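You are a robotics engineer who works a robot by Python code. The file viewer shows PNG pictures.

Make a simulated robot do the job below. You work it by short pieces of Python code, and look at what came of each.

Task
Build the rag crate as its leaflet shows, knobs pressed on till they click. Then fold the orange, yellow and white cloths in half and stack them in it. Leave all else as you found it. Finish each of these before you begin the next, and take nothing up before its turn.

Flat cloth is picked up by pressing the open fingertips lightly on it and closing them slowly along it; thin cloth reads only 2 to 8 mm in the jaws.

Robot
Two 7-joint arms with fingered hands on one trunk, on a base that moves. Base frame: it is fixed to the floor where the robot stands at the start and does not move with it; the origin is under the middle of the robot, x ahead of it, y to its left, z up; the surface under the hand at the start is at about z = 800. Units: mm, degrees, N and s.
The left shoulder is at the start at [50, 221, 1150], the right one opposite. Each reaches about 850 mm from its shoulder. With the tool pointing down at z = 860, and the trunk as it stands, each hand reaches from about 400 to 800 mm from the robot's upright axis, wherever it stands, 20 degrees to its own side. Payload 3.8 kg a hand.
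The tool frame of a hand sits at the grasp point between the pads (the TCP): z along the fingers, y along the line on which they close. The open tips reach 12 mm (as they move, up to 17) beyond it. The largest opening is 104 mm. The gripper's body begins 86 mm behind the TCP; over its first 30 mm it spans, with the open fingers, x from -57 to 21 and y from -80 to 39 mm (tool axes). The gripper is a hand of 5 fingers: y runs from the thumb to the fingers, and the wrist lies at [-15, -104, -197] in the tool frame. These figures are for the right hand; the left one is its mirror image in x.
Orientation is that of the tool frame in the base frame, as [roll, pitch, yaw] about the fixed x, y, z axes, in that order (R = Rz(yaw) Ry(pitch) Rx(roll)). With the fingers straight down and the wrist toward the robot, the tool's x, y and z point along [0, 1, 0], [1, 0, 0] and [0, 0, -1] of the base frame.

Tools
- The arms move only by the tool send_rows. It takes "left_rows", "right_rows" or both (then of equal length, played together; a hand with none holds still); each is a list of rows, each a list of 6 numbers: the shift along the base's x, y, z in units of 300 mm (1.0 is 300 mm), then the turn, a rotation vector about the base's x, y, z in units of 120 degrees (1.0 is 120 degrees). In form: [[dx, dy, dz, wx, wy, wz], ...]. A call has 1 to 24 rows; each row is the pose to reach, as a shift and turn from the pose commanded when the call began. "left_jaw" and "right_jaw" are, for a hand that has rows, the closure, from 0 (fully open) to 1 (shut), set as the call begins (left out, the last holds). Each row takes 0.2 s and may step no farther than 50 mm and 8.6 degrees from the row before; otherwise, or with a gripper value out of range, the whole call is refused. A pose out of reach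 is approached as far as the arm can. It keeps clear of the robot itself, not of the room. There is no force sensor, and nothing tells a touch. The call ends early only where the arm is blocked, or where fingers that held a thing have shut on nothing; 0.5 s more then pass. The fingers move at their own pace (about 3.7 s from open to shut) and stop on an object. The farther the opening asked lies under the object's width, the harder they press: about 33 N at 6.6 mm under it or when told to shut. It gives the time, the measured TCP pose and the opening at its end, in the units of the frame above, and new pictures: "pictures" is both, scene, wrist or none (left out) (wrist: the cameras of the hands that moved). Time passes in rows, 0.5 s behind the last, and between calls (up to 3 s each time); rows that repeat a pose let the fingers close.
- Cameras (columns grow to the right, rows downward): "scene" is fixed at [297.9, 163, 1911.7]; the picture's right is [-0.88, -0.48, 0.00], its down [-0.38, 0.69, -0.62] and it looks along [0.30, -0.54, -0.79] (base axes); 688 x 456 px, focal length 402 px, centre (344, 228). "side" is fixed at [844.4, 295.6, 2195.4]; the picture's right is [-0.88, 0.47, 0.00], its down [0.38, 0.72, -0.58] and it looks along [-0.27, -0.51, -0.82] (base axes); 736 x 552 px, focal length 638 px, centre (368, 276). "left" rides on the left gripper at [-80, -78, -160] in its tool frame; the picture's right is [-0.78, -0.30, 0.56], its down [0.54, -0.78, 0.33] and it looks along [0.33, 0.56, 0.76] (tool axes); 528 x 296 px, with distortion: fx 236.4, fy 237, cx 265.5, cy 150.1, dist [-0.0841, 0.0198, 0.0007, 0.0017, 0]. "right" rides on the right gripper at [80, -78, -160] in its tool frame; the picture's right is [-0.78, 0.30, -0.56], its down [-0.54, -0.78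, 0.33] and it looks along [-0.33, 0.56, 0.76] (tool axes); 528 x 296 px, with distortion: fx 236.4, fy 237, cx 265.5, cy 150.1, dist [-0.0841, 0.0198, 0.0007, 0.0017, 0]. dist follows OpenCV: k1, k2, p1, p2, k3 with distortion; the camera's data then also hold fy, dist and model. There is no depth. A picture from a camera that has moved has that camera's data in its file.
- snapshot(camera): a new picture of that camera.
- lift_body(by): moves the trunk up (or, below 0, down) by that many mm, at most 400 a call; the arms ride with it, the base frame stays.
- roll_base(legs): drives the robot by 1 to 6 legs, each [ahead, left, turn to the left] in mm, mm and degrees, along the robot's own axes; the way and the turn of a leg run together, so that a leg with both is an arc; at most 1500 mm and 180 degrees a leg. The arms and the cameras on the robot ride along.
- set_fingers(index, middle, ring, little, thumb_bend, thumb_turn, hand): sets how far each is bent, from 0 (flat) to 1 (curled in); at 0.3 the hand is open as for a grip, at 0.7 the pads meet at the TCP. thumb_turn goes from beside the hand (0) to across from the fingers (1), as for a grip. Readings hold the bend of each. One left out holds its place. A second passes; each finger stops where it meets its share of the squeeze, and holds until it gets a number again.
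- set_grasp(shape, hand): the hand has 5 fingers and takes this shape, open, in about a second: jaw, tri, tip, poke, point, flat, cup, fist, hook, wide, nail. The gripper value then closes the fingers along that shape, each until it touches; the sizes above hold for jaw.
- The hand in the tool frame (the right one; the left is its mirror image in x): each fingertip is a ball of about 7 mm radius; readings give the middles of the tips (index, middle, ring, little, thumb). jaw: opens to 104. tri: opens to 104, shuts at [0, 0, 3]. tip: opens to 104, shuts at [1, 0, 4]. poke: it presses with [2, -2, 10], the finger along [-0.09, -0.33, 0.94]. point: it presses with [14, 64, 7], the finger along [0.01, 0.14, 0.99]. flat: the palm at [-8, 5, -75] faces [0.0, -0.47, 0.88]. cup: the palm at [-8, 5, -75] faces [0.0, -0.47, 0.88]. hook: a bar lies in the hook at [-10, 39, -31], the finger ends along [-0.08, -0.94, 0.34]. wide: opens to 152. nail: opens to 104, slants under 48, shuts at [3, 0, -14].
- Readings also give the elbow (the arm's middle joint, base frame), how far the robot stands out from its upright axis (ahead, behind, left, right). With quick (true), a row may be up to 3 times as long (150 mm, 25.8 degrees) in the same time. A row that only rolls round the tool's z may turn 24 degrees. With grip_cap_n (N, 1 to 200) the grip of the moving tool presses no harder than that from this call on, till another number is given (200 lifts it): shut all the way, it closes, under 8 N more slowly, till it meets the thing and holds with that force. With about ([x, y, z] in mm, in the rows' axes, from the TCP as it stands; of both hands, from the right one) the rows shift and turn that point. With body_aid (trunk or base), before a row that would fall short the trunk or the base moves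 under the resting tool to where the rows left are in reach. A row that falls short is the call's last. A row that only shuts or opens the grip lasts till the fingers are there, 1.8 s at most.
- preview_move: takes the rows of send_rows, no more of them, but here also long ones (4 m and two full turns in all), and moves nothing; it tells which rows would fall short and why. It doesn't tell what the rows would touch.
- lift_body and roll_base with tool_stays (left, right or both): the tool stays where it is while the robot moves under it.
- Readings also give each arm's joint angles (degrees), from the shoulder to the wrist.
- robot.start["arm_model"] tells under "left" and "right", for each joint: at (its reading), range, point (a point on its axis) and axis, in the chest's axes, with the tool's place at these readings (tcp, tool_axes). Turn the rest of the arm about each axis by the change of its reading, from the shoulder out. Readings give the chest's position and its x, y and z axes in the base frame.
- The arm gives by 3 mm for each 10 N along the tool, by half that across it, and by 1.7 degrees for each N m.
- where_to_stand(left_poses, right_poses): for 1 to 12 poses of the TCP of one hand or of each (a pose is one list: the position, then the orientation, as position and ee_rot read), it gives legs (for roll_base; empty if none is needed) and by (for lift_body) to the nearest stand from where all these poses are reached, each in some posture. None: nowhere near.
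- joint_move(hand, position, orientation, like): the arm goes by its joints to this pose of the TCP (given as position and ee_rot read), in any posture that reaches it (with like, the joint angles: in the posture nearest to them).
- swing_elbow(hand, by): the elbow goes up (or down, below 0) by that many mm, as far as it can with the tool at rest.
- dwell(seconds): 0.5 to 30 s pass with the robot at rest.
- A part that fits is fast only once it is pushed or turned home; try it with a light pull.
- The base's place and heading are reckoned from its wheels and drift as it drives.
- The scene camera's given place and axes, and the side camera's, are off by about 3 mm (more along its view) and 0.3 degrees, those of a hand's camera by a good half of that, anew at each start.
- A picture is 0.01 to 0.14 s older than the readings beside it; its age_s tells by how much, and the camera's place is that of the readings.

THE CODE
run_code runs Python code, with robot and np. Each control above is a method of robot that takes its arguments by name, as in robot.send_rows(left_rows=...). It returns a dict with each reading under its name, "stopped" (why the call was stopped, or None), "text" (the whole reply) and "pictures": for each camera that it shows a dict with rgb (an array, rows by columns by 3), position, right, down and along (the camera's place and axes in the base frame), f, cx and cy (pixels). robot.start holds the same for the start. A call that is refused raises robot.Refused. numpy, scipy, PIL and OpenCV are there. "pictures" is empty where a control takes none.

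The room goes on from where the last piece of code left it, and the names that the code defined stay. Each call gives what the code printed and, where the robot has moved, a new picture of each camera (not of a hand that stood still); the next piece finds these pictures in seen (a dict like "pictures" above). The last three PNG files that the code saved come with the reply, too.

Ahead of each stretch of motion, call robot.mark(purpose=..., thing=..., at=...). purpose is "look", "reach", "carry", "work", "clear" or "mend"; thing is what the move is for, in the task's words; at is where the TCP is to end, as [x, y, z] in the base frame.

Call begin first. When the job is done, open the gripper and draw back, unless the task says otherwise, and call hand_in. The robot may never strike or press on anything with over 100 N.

Request:
begin()

```text
The code runs in /workdir/runs/start0.
time: 0.0
left_position: [493.9, 6.2, 1008.5]
left_ee_rot: [-179.7, 0.0, 90.1]
left_gripper_width: 103.6
left_shape: jaw
left_bend: [0.3, 0.3, 0.3, 0.3, 0.3, 0.97]
left_fingertips: [[-5.9, 58.3, 2.7], [11.7, 59.0, 4.2], [27.9, 60.2, -0.3], [43.2, 57.3, -19.3], [0.1, -59.3, 2.3]]
left_joint angles: [65.8, 14.5, -48.4, 111.5, 27.4, -113.0, 56.3]
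left_elbow: [303.9, 272.8, 1013.0]
right_position: [465.7, -396.9, 998.4]
right_ee_rot: [179.9, 0.3, 89.8]
right_gripper_width: 103.6
right_shape: jaw
right_bend: [0.3, 0.3, 0.3, 0.3, 0.3, 0.97]
right_fingertips: [[6.1, 59.3, 2.8], [-11.0, 59.1, 3.9], [-27.9, 59.6, -0.3], [-42.8, 57.3, -19.2], [-0.2, -59.1, 1.1]]
right_joint angles: [26.3, 110.2, -20.5, 119.0, 88.7, -46.3, 29.3]
right_elbow: [47.0, -499.0, 1244.8]
trunk travel left (down, up): [-227.0, 229.0]
robot x, y, heading: [-1.7, 0.5, 0.1]
stands out: [570.0, 320.0, 340.0, 570.0]
chest position: [10.4, -0.1, 1155.0]
chest axes: [[0.9904, 0.0, -0.1382], [0.0, 1.0, 0.0001], [0.1382, -0.0001, 0.9904]]
at 0 s; pictures: scene, right, left, side
```

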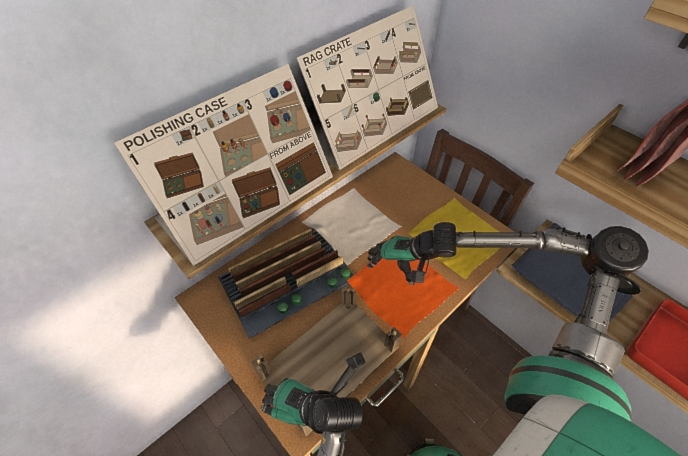

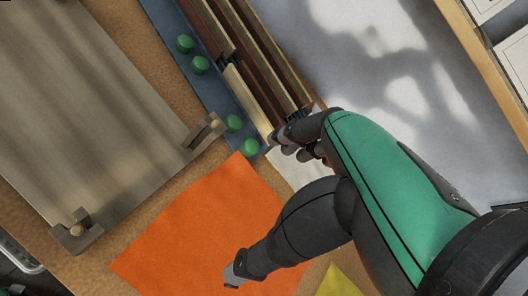

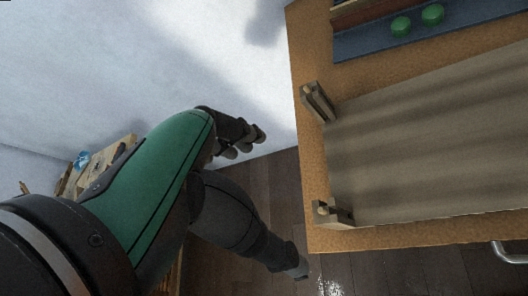

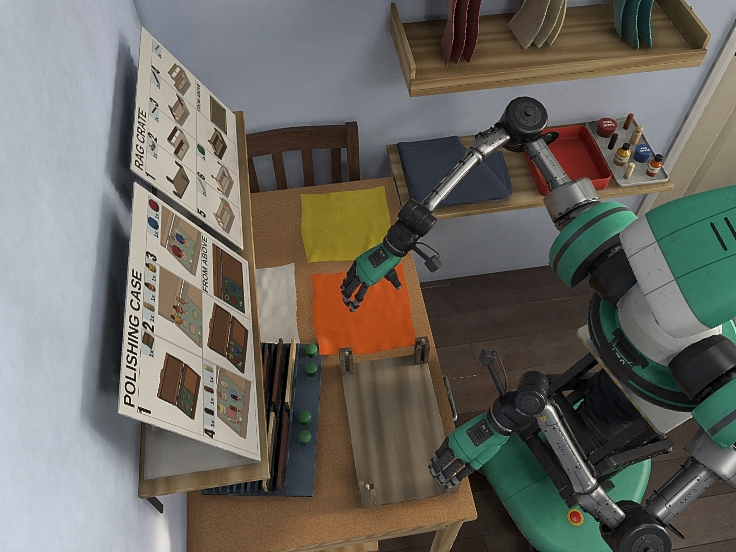

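```python
from PIL import Image
import cv2, json
P=robot.start['pictures']
for k,v in P.items():
    print(k,{a:(b if a!='rgb' else b.shape) for a,b in v.items()})
print(robot.start['arm_model'])
def crop(img,box,s,name):
    im=Image.fromarray(img).crop(box)
    im=im.resize((int(im.width*s),int(im.height*s)),Image.LANCZOS); im.save(name)
crop(P['scene']['rgb'],(290,0,450,175),6,'a.png')
crop(P['side']['rgb'],(125,20,255,255),5,'b.png')
crop(P['scene']['rgb'],(200,180,480,440),4,'c.png')
```

```text
scene {'position': array([ 297.9,  163. , 1911.7]), 'right': array([-0.8766, -0.4813,  0.    ]), 'down': array([-0.379 ,  0.6903, -0.6164]), 'along': array([ 0.2966, -0.5403, -0.7875]), 'f': 402.4, 'cx': 344.0, 'cy': 228.0, 'age_s': 0.047, 'rgb': (456, 688, 3)}
right {'position': array([ 388.7, -315.2, 1157.9]), 'right': array([ 0.2939, -0.7747,  0.5599]), 'down': array([-0.7783, -0.534 , -0.3304]), 'along': array([ 0.5549, -0.3386, -0.7599]), 'f': 236.4, 'cx': 265.5, 'cy': 150.1, 'fy': 237.0, 'dist': array([-0.0841,  0.0198,  0.0007,  0.0017,  0.    ]), 'model': 'radial', 'age_s': 0.021, 'rgb': (296, 528, 3)}
left {'position': array([ 417.6,  -73.7, 1168.9]), 'right': array([-0.2977, -0.7752, -0.557 ]), 'down': array([-0.7795,  0.5343, -0.327 ]), 'along': array([ 0.5512,  0.3369, -0.7634]), 'f': 236.4, 'cx': 265.5, 'cy': 150.1, 'fy': 237.0, 'dist': array([-0.0841,  0.0198,  0.0007,  0.0017,  0.    ]), 'model': 'radial', 'age_s': 0.032, 'rgb': (296, 528, 3)}
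side {'position': array([ 844.4,  295.6, 2195.4]), 'right': array([-0.884 ,  0.4675,  0.    ]), 'down': array([ 0.3817,  0.7218, -0.5773]), 'along': array([-0.2699, -0.5104, -0.8165]), 'f': 637.9, 'cx': 368.0, 'cy': 276.0, 'age_s': 0.044, 'rgb': (552, 736, 3)}
{'left': {'at': [65.79, 14.55, -48.44, 111.49, 27.42, -113.01, 56.3], 'range': [[-66.0, 170.0], [-23.0, 147.0], [-147.0, 147.0], [2.0, 144.0], [-164.0, 164.0], [-115.0, 115.0], [-172.0, 172.0]], 'point': [[39.7, 152.2, 0.2], [39.7, 221.2, 0.2], [117.1, 243.2, -34.6], [310.6, 273.1, -100.1], [349.1, 191.8, -38.4], [369.0, 21.0, 103.6], [407.7, 21.0, 64.5]], 'axis': [[0.0, -1.0, 0.0001], [0.41, 0.0001, 0.9121], [-0.8829, -0.2511, 0.3968], [-0.1548, -0.6422, -0.7508], [-0.0891, 0.7659, -0.6367], [-0.5905, -0.5554, -0.5855], [-0.7035, -0.0013, 0.7107]], 'slides': [False, False, False, False, False, False, False], 'tcp': [498.9, 6.2, -77.9], 'tool_axes': [[-0.0014, 1.0, 0.0005], [0.991, 0.0013, 0.1341], [0.1341, 0.0006, -0.991]]}, 'right': {'at': [26.27, 110.21, -20.47, 118.99, 88.73, -46.26, 29.26], 'range': [[-66.0, 170.0], [-23.0, 147.0], [-147.0, 147.0], [2.0, 144.0], [-164.0, 164.0], [-115.0, 115.0], [-172.0, 172.0]], 'point': [[39.7, -152.0, 0.2], [39.7, -221.0, 0.3], [26.3, -303.2, 27.4], [24.2, -498.6, 94.3], [132.6, -487.9, 99.4], [341.3, -410.1, 89.4], [380.2, -410.4, 50.5]], 'axis': [[0.0, -1.0, 0.0001], [-0.8966, 0.0, -0.4428], [-0.153, -0.9384, 0.3099], [-0.0757, 0.3238, 0.9431], [0.936, 0.3492, -0.0447], [0.342, -0.872, 0.3503], [0.7073, -0.0066, -0.7069]], 'slides': [False, False, False, False, False, False, False], 'tcp': [472.3, -396.6, -91.4], 'tool_axes': [[0.004, 1.0, -0.0053], [0.9902, -0.0032, 0.1395], [0.1394, -0.0058, -0.9902]]}}
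at 0 s; pictures: a.png, b.png, c.png
```

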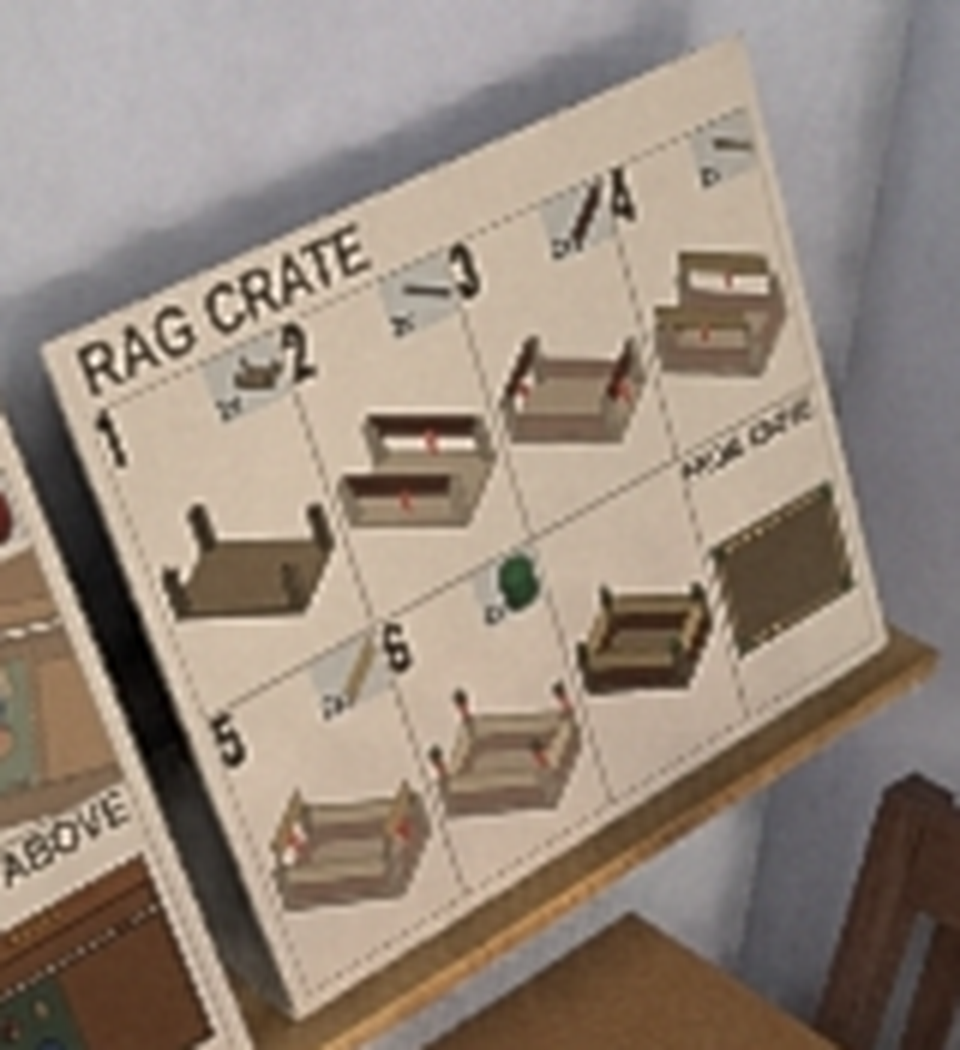

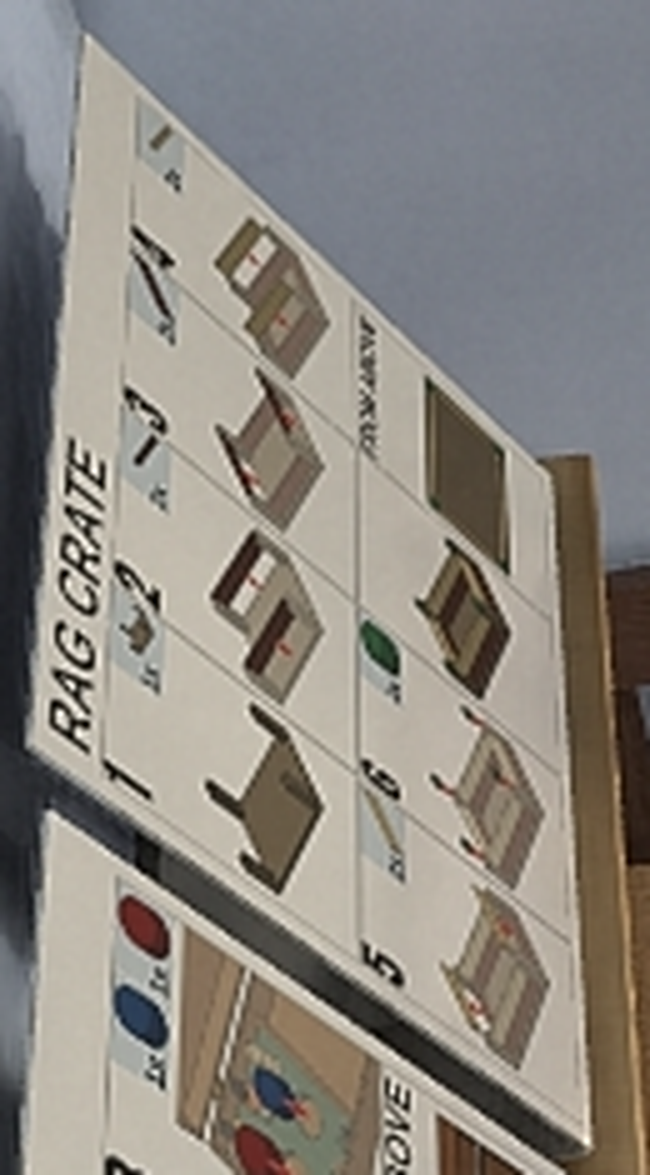

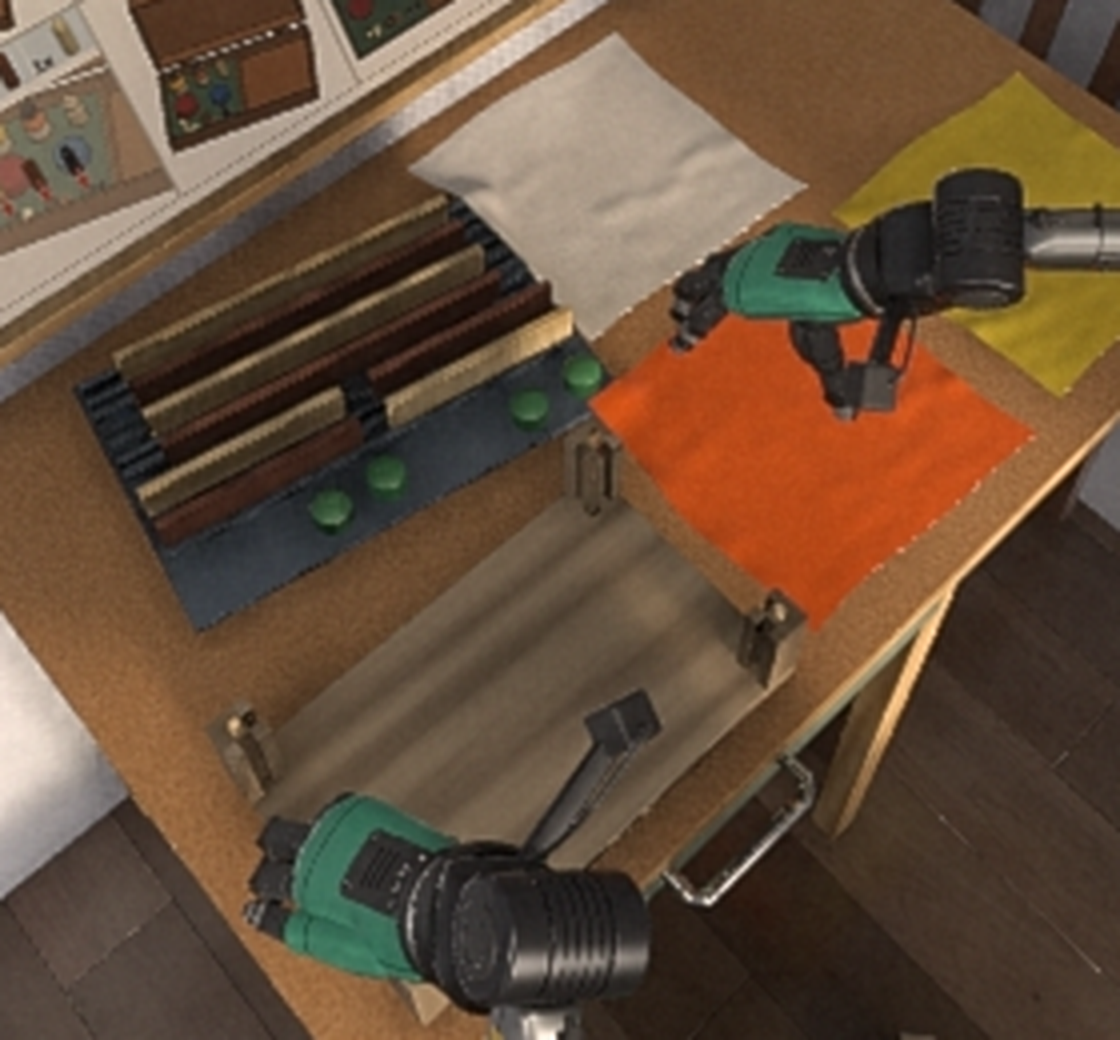

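```python
def avg(cam,n=6):
    ims=[];
    for i in range(n):
        r=robot.snapshot(camera=cam); p=r['pictures'][cam]; ims.append(p['rgb'].astype(float))
    p=dict(p); p['rgb']=np.clip(np.mean(ims,0),0,255).round().astype(np.uint8); return p
A={c:avg(c,8) for c in ['scene','side','left','right']}
A0=A
src=np.float32([[290+42/6,345/6],[290+740/6,35/6],[290+888/6,640/6],[290+298/6,1018/6]])
dst=np.float32([[0,0],[1500,0],[1500,1050],[0,1050]])
H=cv2.getPerspectiveTransform(src-0.5,dst)
Image.fromarray(cv2.warpPerspective(A['scene']['rgb'],H,(1500,1050),flags=cv2.INTER_LANCZOS4)).save('a.png')
src=np.float32([[125+30/5,20+748/5],[125+85/5,20+35/5],[125+552/5,20+475/5],[125+588/5,20+1155/5]])
H=cv2.getPerspectiveTransform(src-0.5,dst)
Image.fromarray(cv2.warpPerspective(A['side']['rgb'],H,(1500,1050),flags=cv2.INTER_LANCZOS4)).save('b.png')
crop(A['side']['rgb'],(190,320,480,530),5,'c.png')
```

```text
at 0 s; pictures: a.png, b.png, c.png
```

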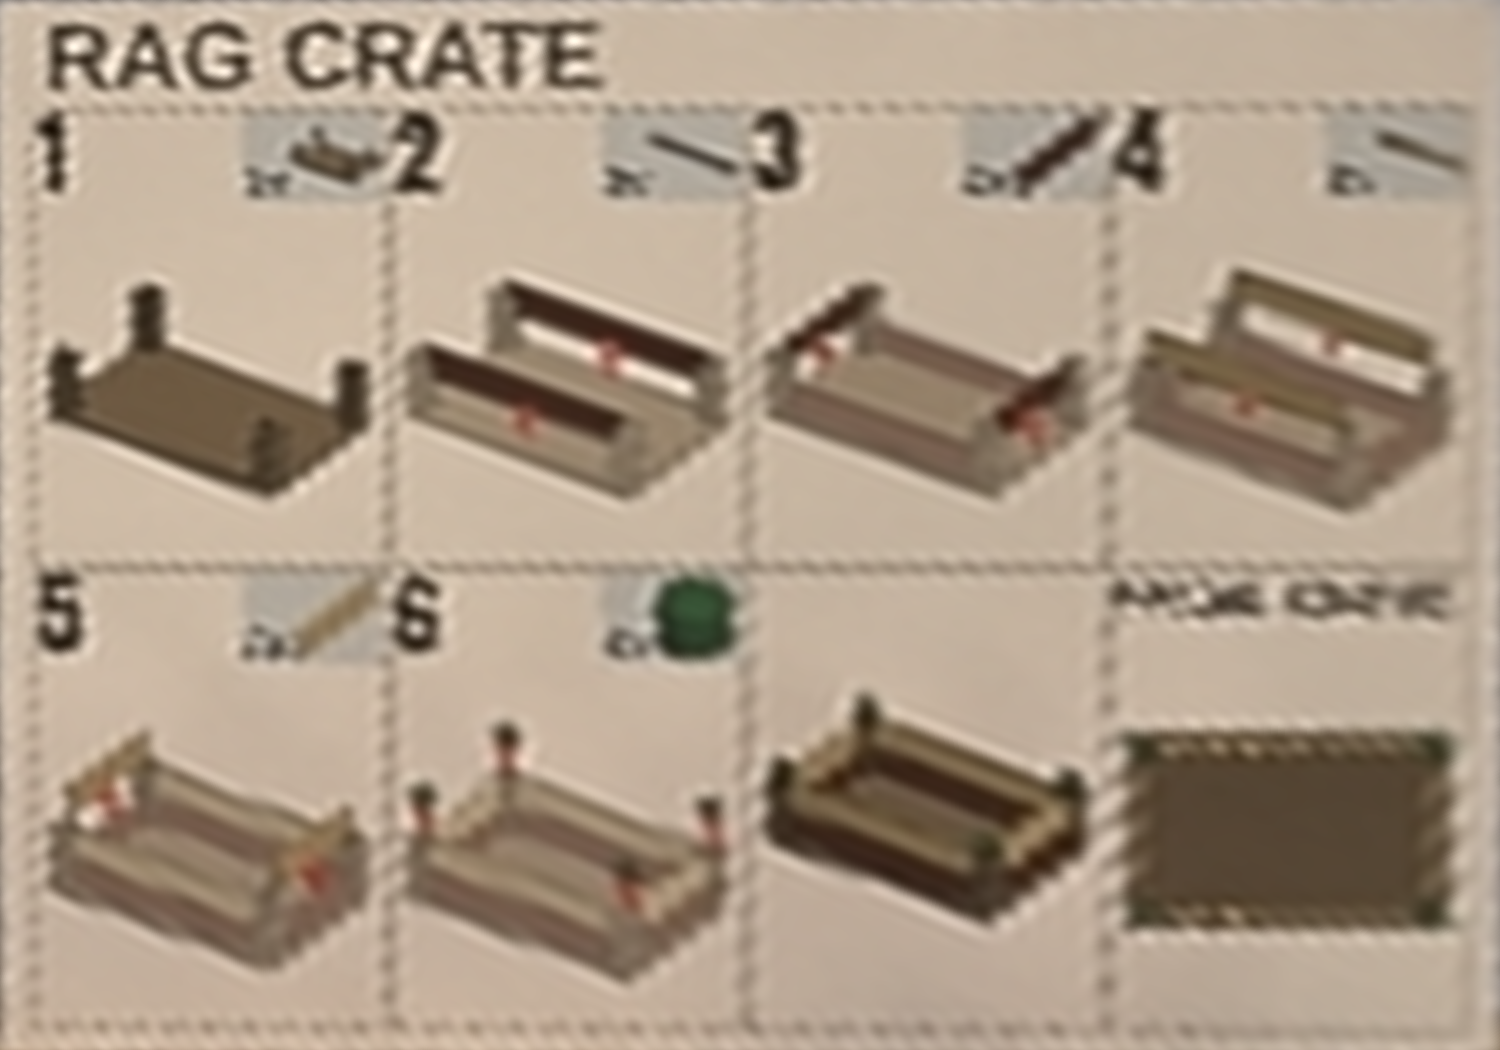

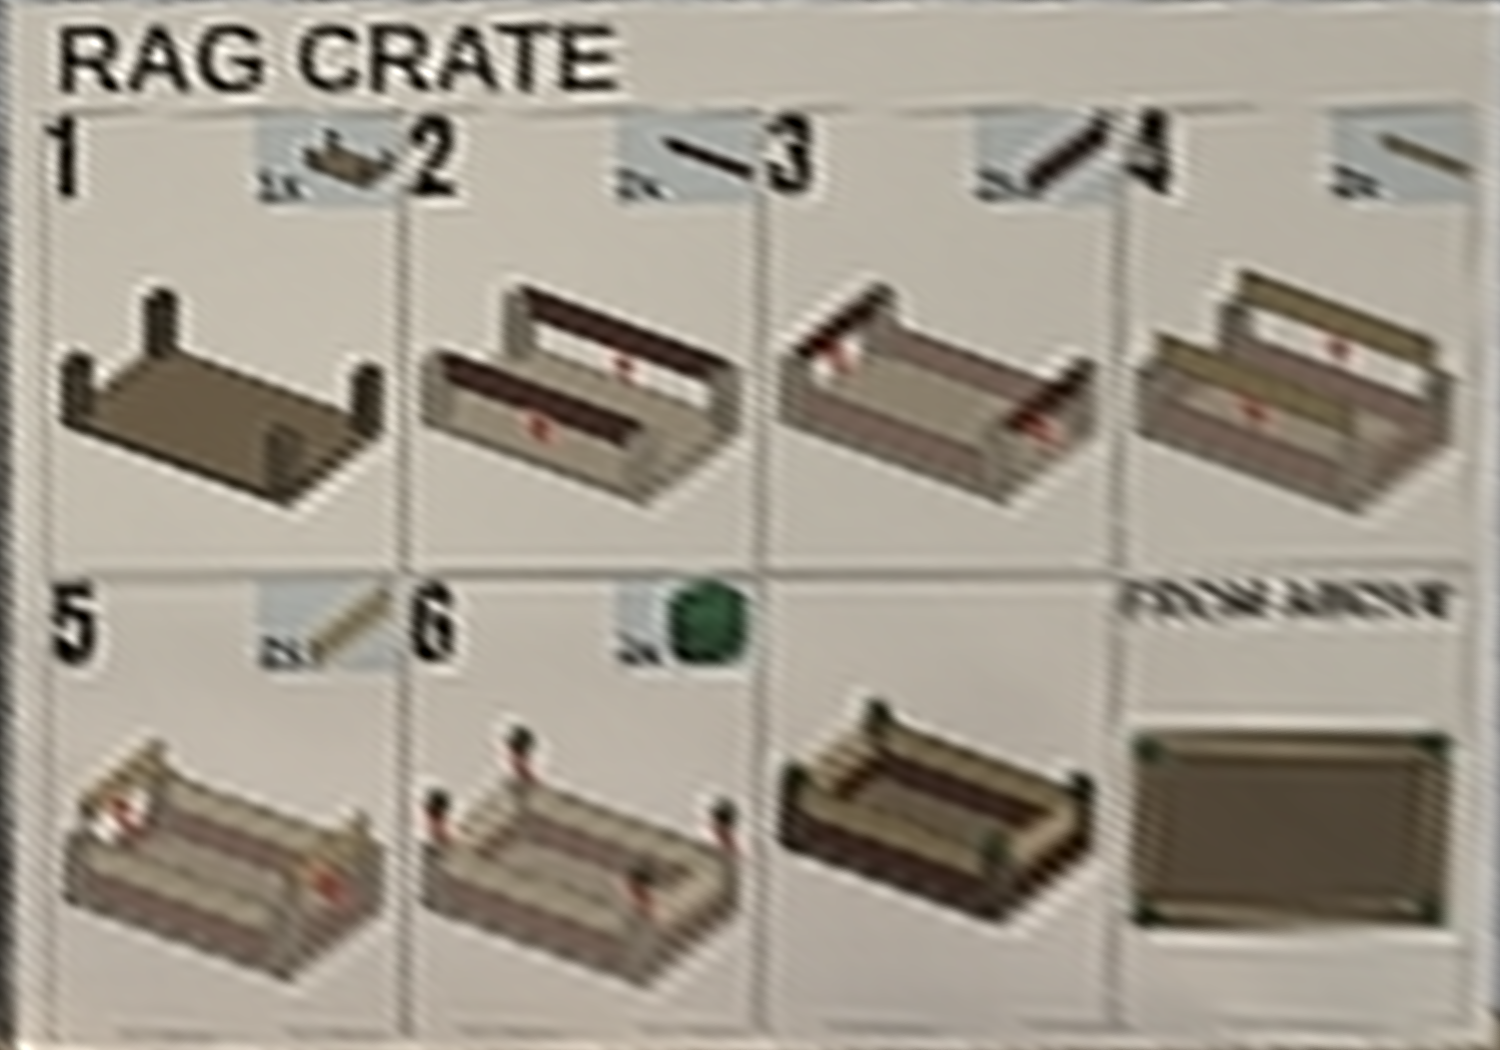

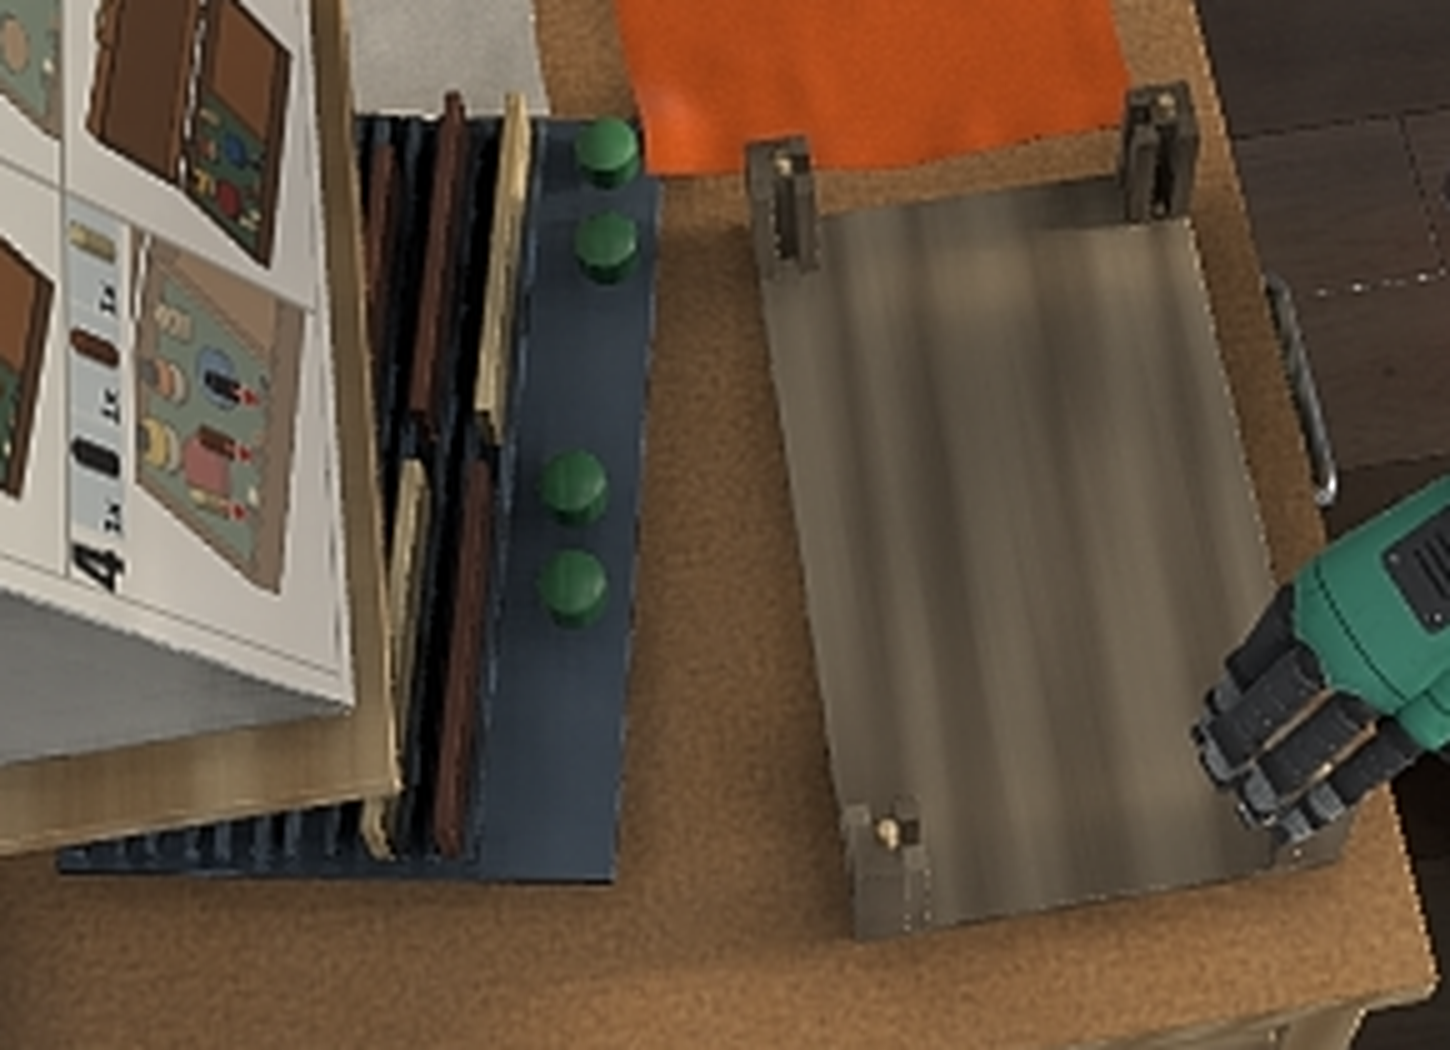

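```python
crop(A['right']['rgb'],(20,0,330,280),5,'a.png')
crop(A['left']['rgb'],(270,0,528,280),5,'b.png')
crop(A['scene']['rgb'],(210,215,410,400),7,'c.png')
```

```text
at 0 s; pictures: a.png, b.png, c.png
```

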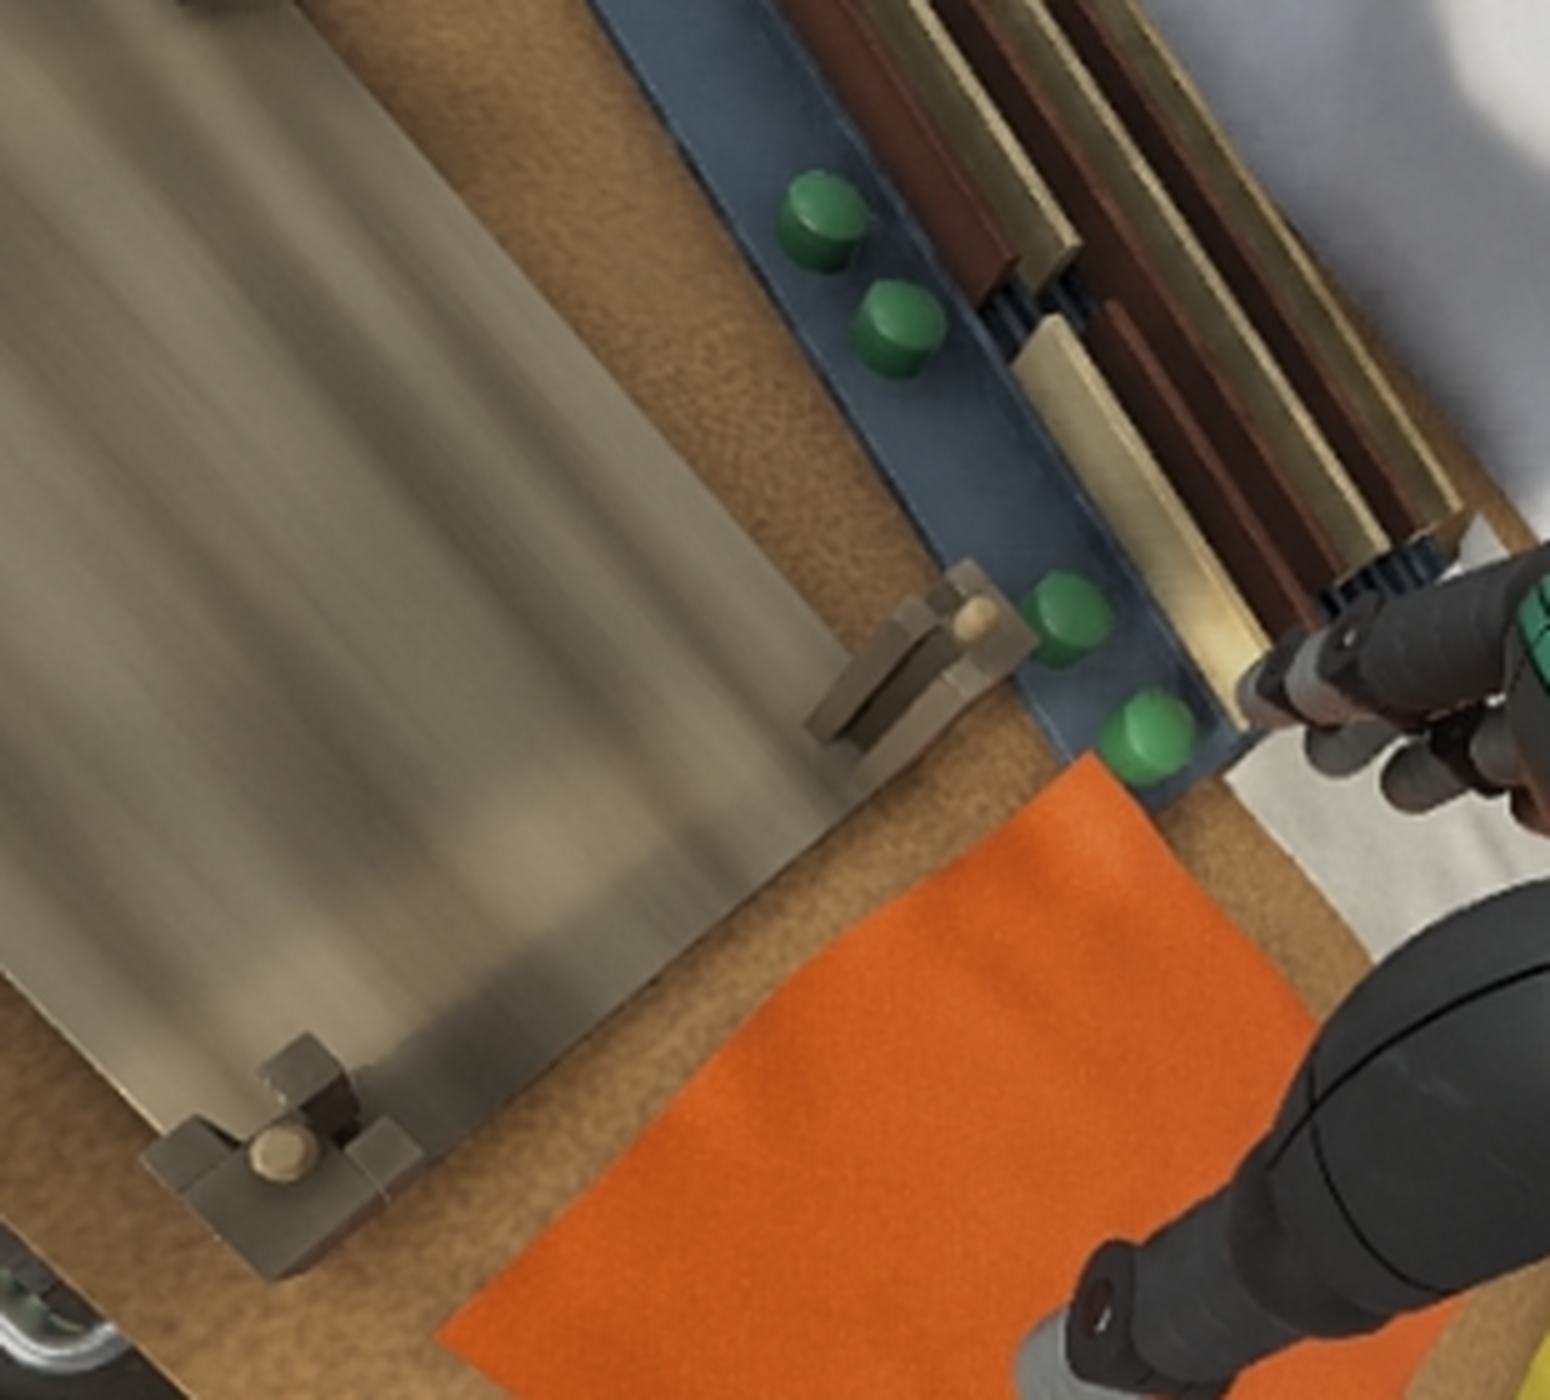

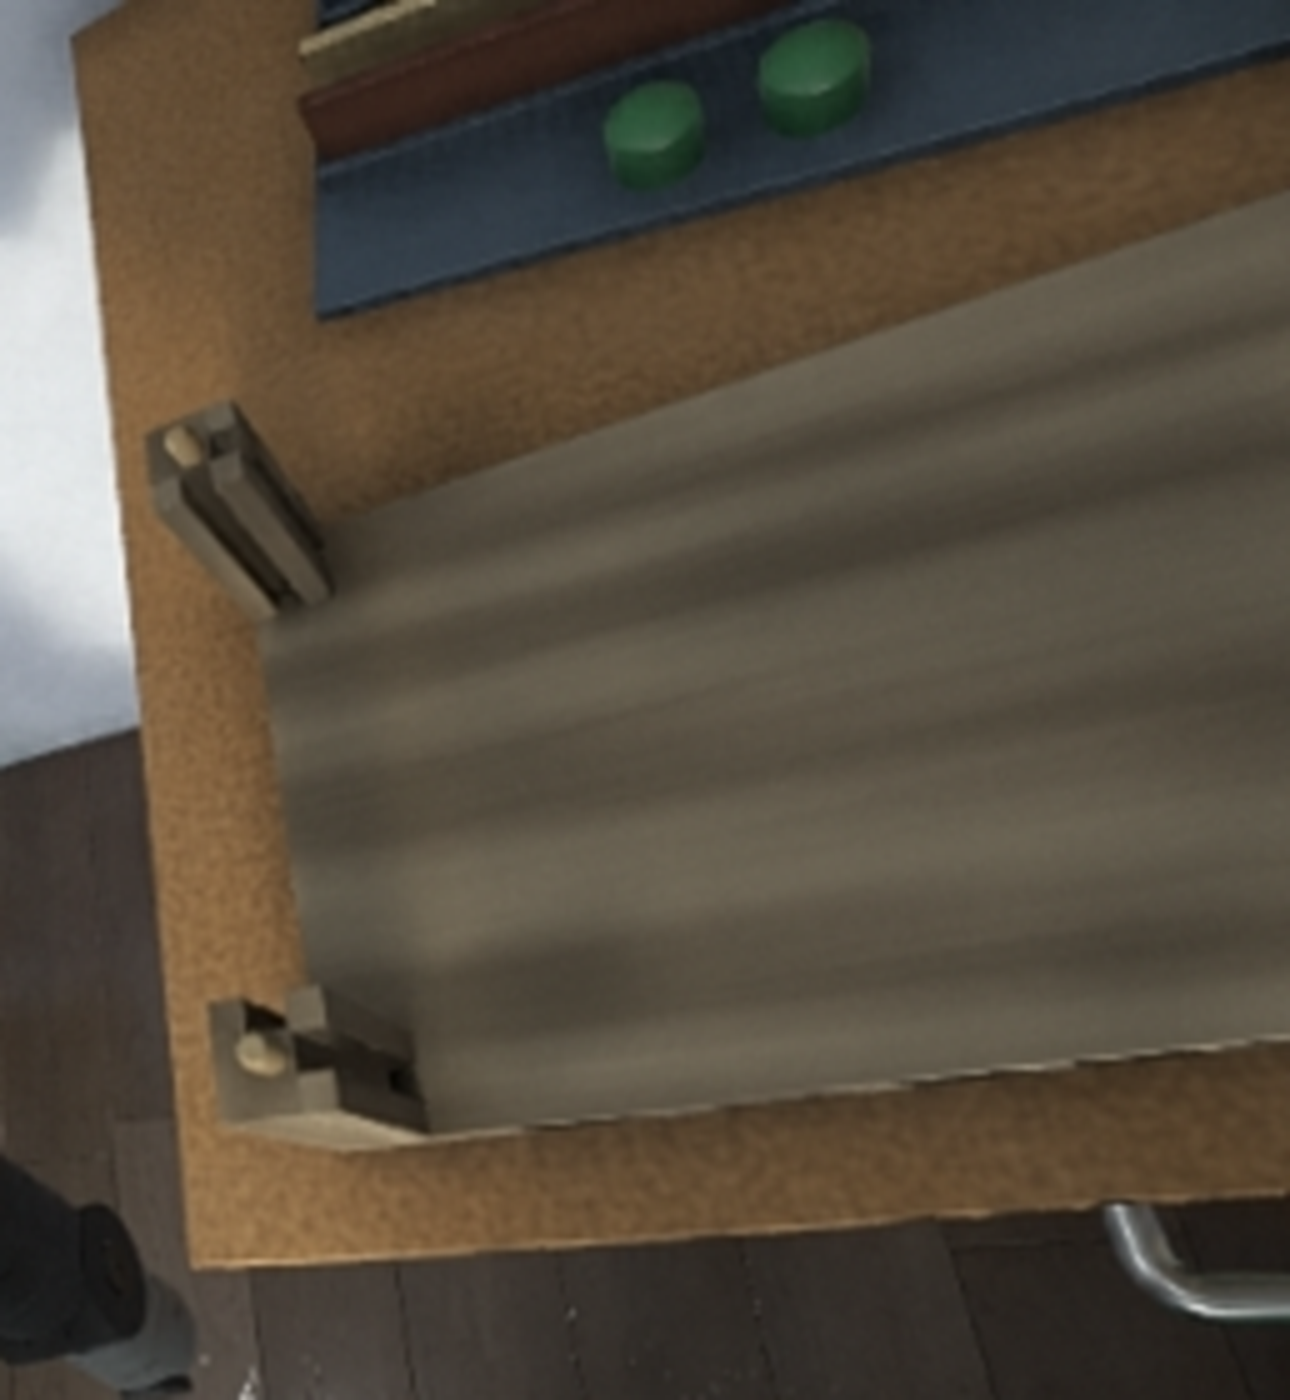

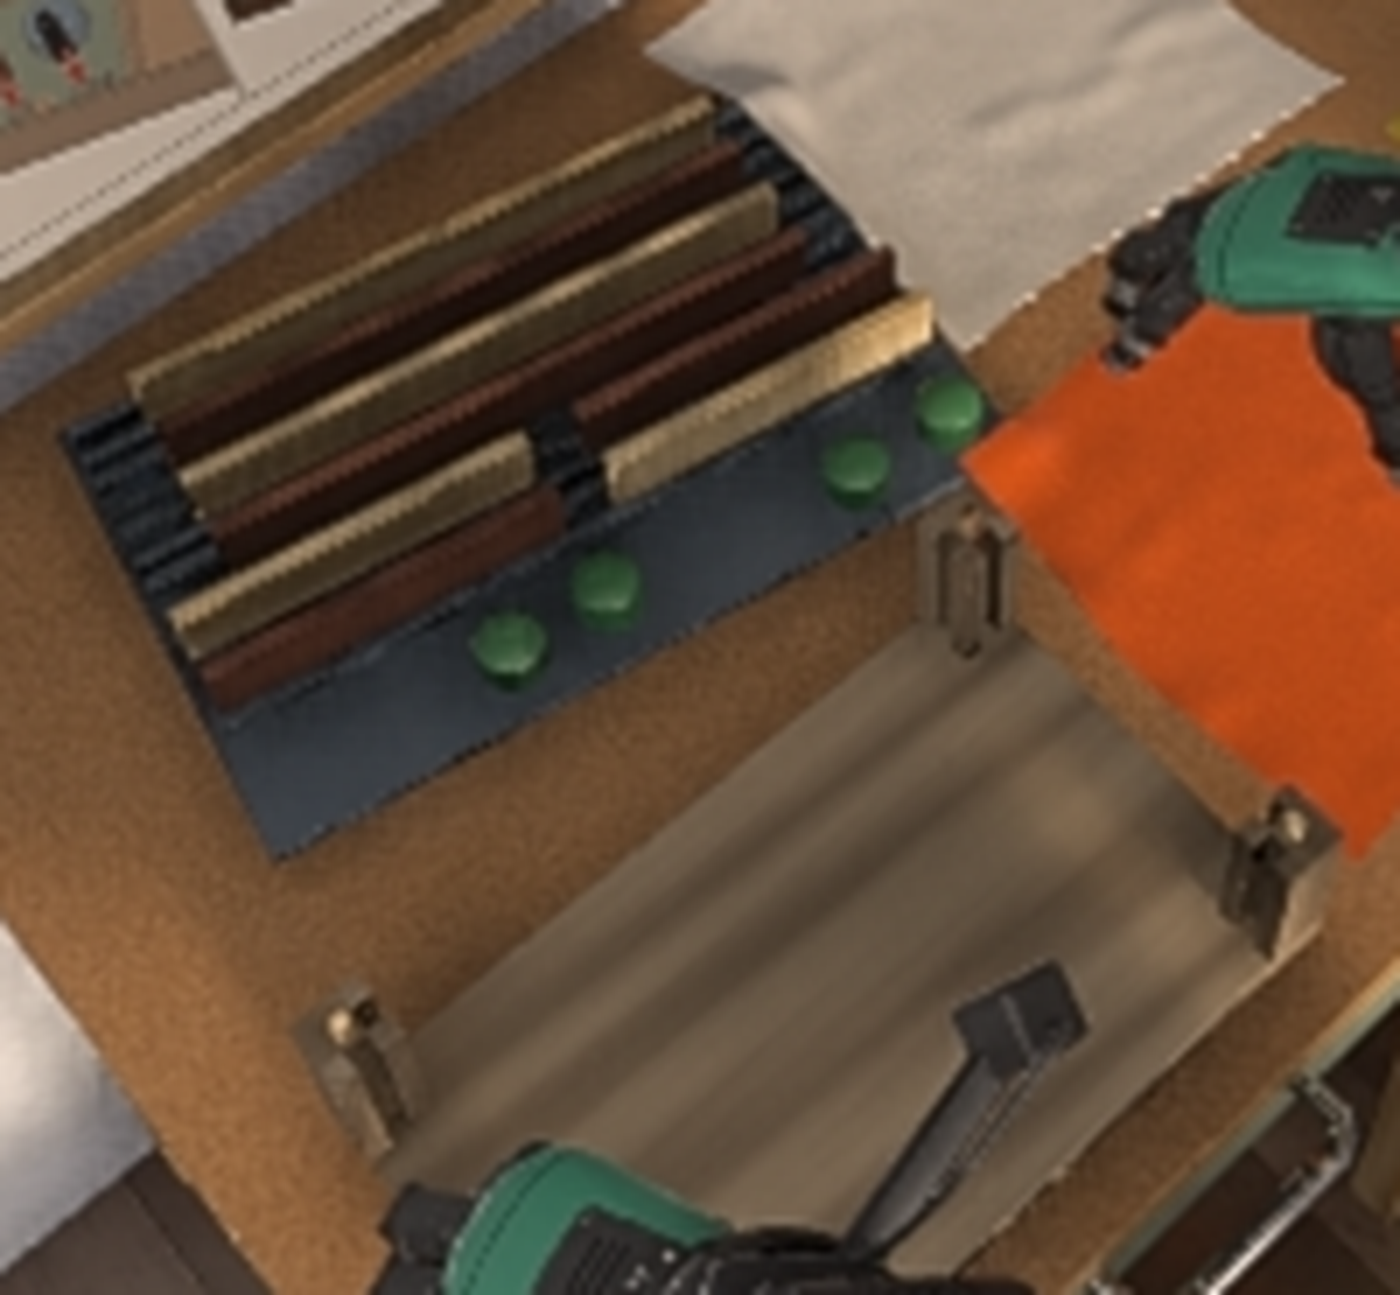

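```python
from scipy.spatial.transform import Rotation as Rot
from scipy.optimize import least_squares
np.set_printoptions(precision=1,suppress=True,linewidth=160)
def camR(p): return np.array([p['right'],p['down'],p['along']],float)
def proj(p,X):
    X=np.atleast_2d(np.array(X,float)); c=(X-p['position'])@camR(p).T
    x=c[:,0]/c[:,2]; y=c[:,1]/c[:,2]
    if 'dist' in p:
        k1,k2,p1,p2,k3=p['dist']; r2=x*x+y*y; k=1+k1*r2+k2*r2*r2+k3*r2**3
        x,y=x*k+2*p1*x*y+p2*(r2+2*x*x), y*k+p1*(r2+2*y*y)+2*p2*x*y
    return np.c_[p['f']*x+p['cx'],p.get('fy',p['f'])*y+p['cy']]
def ray(p,uv):
    xd=(uv[0]-p['cx'])/p['f']; yd=(uv[1]-p['cy'])/p.get('fy',p['f']); x,y=xd,yd
    if 'dist' in p:
        k1,k2,p1,p2,k3=p['dist']
        for i in range(30):
            r2=x*x+y*y; k=1+k1*r2+k2*r2*r2+k3*r2**3
            x=(xd-2*p1*x*y-p2*(r2+2*x*x))/k; y=(yd-p1*(r2+2*y*y)-2*p2*x*y)/k
    d=np.array([x,y,1])@camR(p); return d/np.linalg.norm(d)
def onz(p,uv,z):
    d=ray(p,uv); return p['position']+d*(z-p['position'][2])/d[2]
def tri(obs):
    Am=np.zeros((3,3)); b=np.zeros(3)
    for p,uv in obs:
        d=ray(p,uv); M=np.eye(3)-np.outer(d,d); Am+=M; b+=M@p['position']
    X=np.linalg.solve(Am,b)
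    r=least_squares(lambda X:np.concatenate([proj(p,X)[0]-uv for p,uv in obs]),X)
    return r.x, r.fun
# pixel convention: continuous coordinates, pixel centre at +0.5 (crop coordinates / scale)
def R_(u,v): return (A['right'],np.array([20+u/5,v/5]))
def L_(u,v): return (A['left'],np.array([270+u/5,v/5]))
def S_(u,v): return (A['scene'],np.array([210+u/7,215+v/7]))
def D_(u,v): return (A['side'],np.array([190+u/5,320+v/5]))
pts={
'pegFR':[R_(978,613),S_(970,520),D_(785,163)],
'pegNR':[R_(281,1153),S_(1293,822),D_(1163,100)],
'pegFL':[L_(180,440),S_(342,1022),D_(888,829)],
'k1':[R_(828,205),L_(655,120),S_(510,640),D_(573,580)],
'k2':[R_(905,313),L_(815,58),S_(605,578),D_(574,480)],
'k3':[R_(1072,610),S_(856,462),D_(606,237)],
'k4':[R_(1155,730),S_(950,405),D_(607,143)],
'rackNL':[L_(316,320),S_(278,860),D_(613,880)],
'lightS R, left top':[R_(1055,316),S_(605,455),D_(485,412)],
'darkS L right top':[R_(1012,260),S_(553,485),D_(482,460)],
'lightS L right top':[R_(1075,243),S_(522,435),D_(412,462)],
'darkS R left top':[R_(1110,303),S_(578,410),D_(422,412)],
'darkS L left top':[L_(302,100),S_(203,672),D_(447,828)],
'lightS L left top':[L_(303,48),S_(172,617),D_(370,828)],
'lightS R right top':[S_(928,298),D_(517,95)],
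'darkS R right top':[S_(888,250),D_(455,95)],
'darkL1 right top':[S_(800,232),D_(385,148)],
'lightL1 right top':[S_(770,187),R_(1385,545)],
'lightL2 right top':[S_(708,100),R_(1460,507)],
'orange FL':[R_(1090,752),S_(962,462),D_(648,175)],
'orange NL':[R_(437,1337),S_(1358,858)],
}
for k,o in pts.items():
    X,f=tri(o); print(k,X,f)
```

```text
pegFR [ 562.2 -346.8  905.6] [-1.8  0.1  0.2 -2.3 -1.3 -0.8]
pegNR [ 392.8 -290.7  902.4] [-0.3  0.3  0.2 -1.6 -0.5  1.2]
pegFL [659.9 -52.8 904.1] [ 0.1 -0.4  0.7 -0.5  0.5  0.9]
k1 [ 723.9 -236.7  826.2] [-2.5  1.1  0.4 -2.3  0.3 -0.5 -0.4  1.6]
k2 [ 704.7 -279.8  825.9] [-2.6  0.8  0.8 -2.   0.  -0.2 -0.8  1.7]
k3 [ 638.  -384.7  831. ] [-1.  -0.1  0.6 -1.7 -0.2  0.2]
k4 [ 615.9 -430.5  831. ] [-0.9 -0.1  0.5 -1.6 -0.1  0.2]
rackNL [ 759.6 -114.8  804.3] [ 0.6 -0.9  0.2 -0.2  0.9  1.2]
lightS R, left top [ 727.6 -323.2  851.2] [-1.7 -0.2  0.7 -1.  -1.1 -0.7]
darkS L right top [ 738.1 -300.5  851.2] [-1.1 -0.3  1.1 -1.  -0.8  0.1]
lightS L right top [ 765.7 -314.6  852.2] [-1.4 -0.1  0.5 -1.4 -0.6 -0.3]
darkS R left top [ 752.2 -337.   850.7] [-1.9 -0.2  0.3 -1.2 -0.9 -0.9]
darkS L left top [ 815.8 -155.2  847.6] [ 0.1 -0.6  1.  -0.   0.2  1. ]
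lightS L left top [ 844.3 -170.4  844.6] [ 0.3 -0.8  1.  -0.1  0.4  1.4]
lightS R right top [ 645.8 -464.3  847.3] [ 0.5 -0.9  0.3  0.7]
darkS R right top [ 673.  -475.5  852.3] [ 0.4 -0.9  0.3  0.7]
darkL1 right top [ 713.8 -465.2  851.3] [ 0.4 -0.8  0.2  0.6]
lightL1 right top [ 738.3 -480.8  856. ] [ 0.6 -1.6 -1.  -0.2]
lightL2 right top [ 790.4 -511.1  855.3] [ 0.7 -1.5 -1.1 -0.3]
orange FL [ 603.1 -416.2  814.4] [-1.6  0.   0.1 -1.9 -0.6 -0.5]
orange NL [ 371.9 -334.1  791.5] [-0.   0.1 -0.2 -0. ]
at 0 s; pictures: none, as the robot has not moved
```

```python
def ortho(p,c,z,half,s,yaw=0,grid=10):
    hx,hy=(half,half) if np.isscalar(half) else half
    # picture: up = +u (crate x), left = +v
    nu,nv=int(2*hx*s),int(2*hy*s)
    u=hx-(np.arange(nu)+.5)/s; v=hy-(np.arange(nv)+.5)/s
    U,V=np.meshgrid(u,v,indexing='ij'); a=np.radians(yaw)
    X=np.c_[c[0]+U.ravel()*np.cos(a)-V.ravel()*np.sin(a),c[1]+U.ravel()*np.sin(a)+V.ravel()*np.cos(a),np.full(U.size,z)]
    uv=(proj(p,X)-0.5).astype(np.float32)
    im=cv2.remap(p['rgb'],uv[:,0].reshape(nu,nv),uv[:,1].reshape(nu,nv),cv2.INTER_CUBIC)
    if grid:
        o=im.copy()
        for g in np.arange(-(hx//grid)*grid,hx,grid):
            cv2.line(o,(0,int((hx-g)*s)),(nv,int((hx-g)*s)),(255,255,0) if g==0 else (0,255,255),1)
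        for g in np.arange(-(hy//grid)*grid,hy,grid):
            cv2.line(o,(int((hy-g)*s),0),(int((hy-g)*s),nu),(255,255,0) if g==0 else (0,255,255),1)
        im=cv2.addWeighted(im,0.7,o,0.3,0)
    return im
def gain(im,g=1.5): return np.clip(255*(im/255.)**(1/g),0,255).astype(np.uint8)
def sv(im,n): Image.fromarray(im).save(n)
yaw=-18.4
a=np.vstack([np.hstack([ortho(A['left'],(660,-53),890,35,10,yaw),ortho(A['right'],(562,-347),890,35,10,yaw)]),
np.hstack([ortho(A['left'],(490,3),890,35,10,yaw),ortho(A['right'],(393,-291),890,35,10,yaw)])])
sv(gain(a),'a.png')
sv(ortho(A['scene'],(600,-400),802,(350,500),1.5,-18.4,50),'b.png')
sv(ortho(A['side'],(600,-400),802,(350,500),1.5,-18.4,50),'c.png')
```

```text
at 0 s; pictures: a.png, b.png, c.png
```

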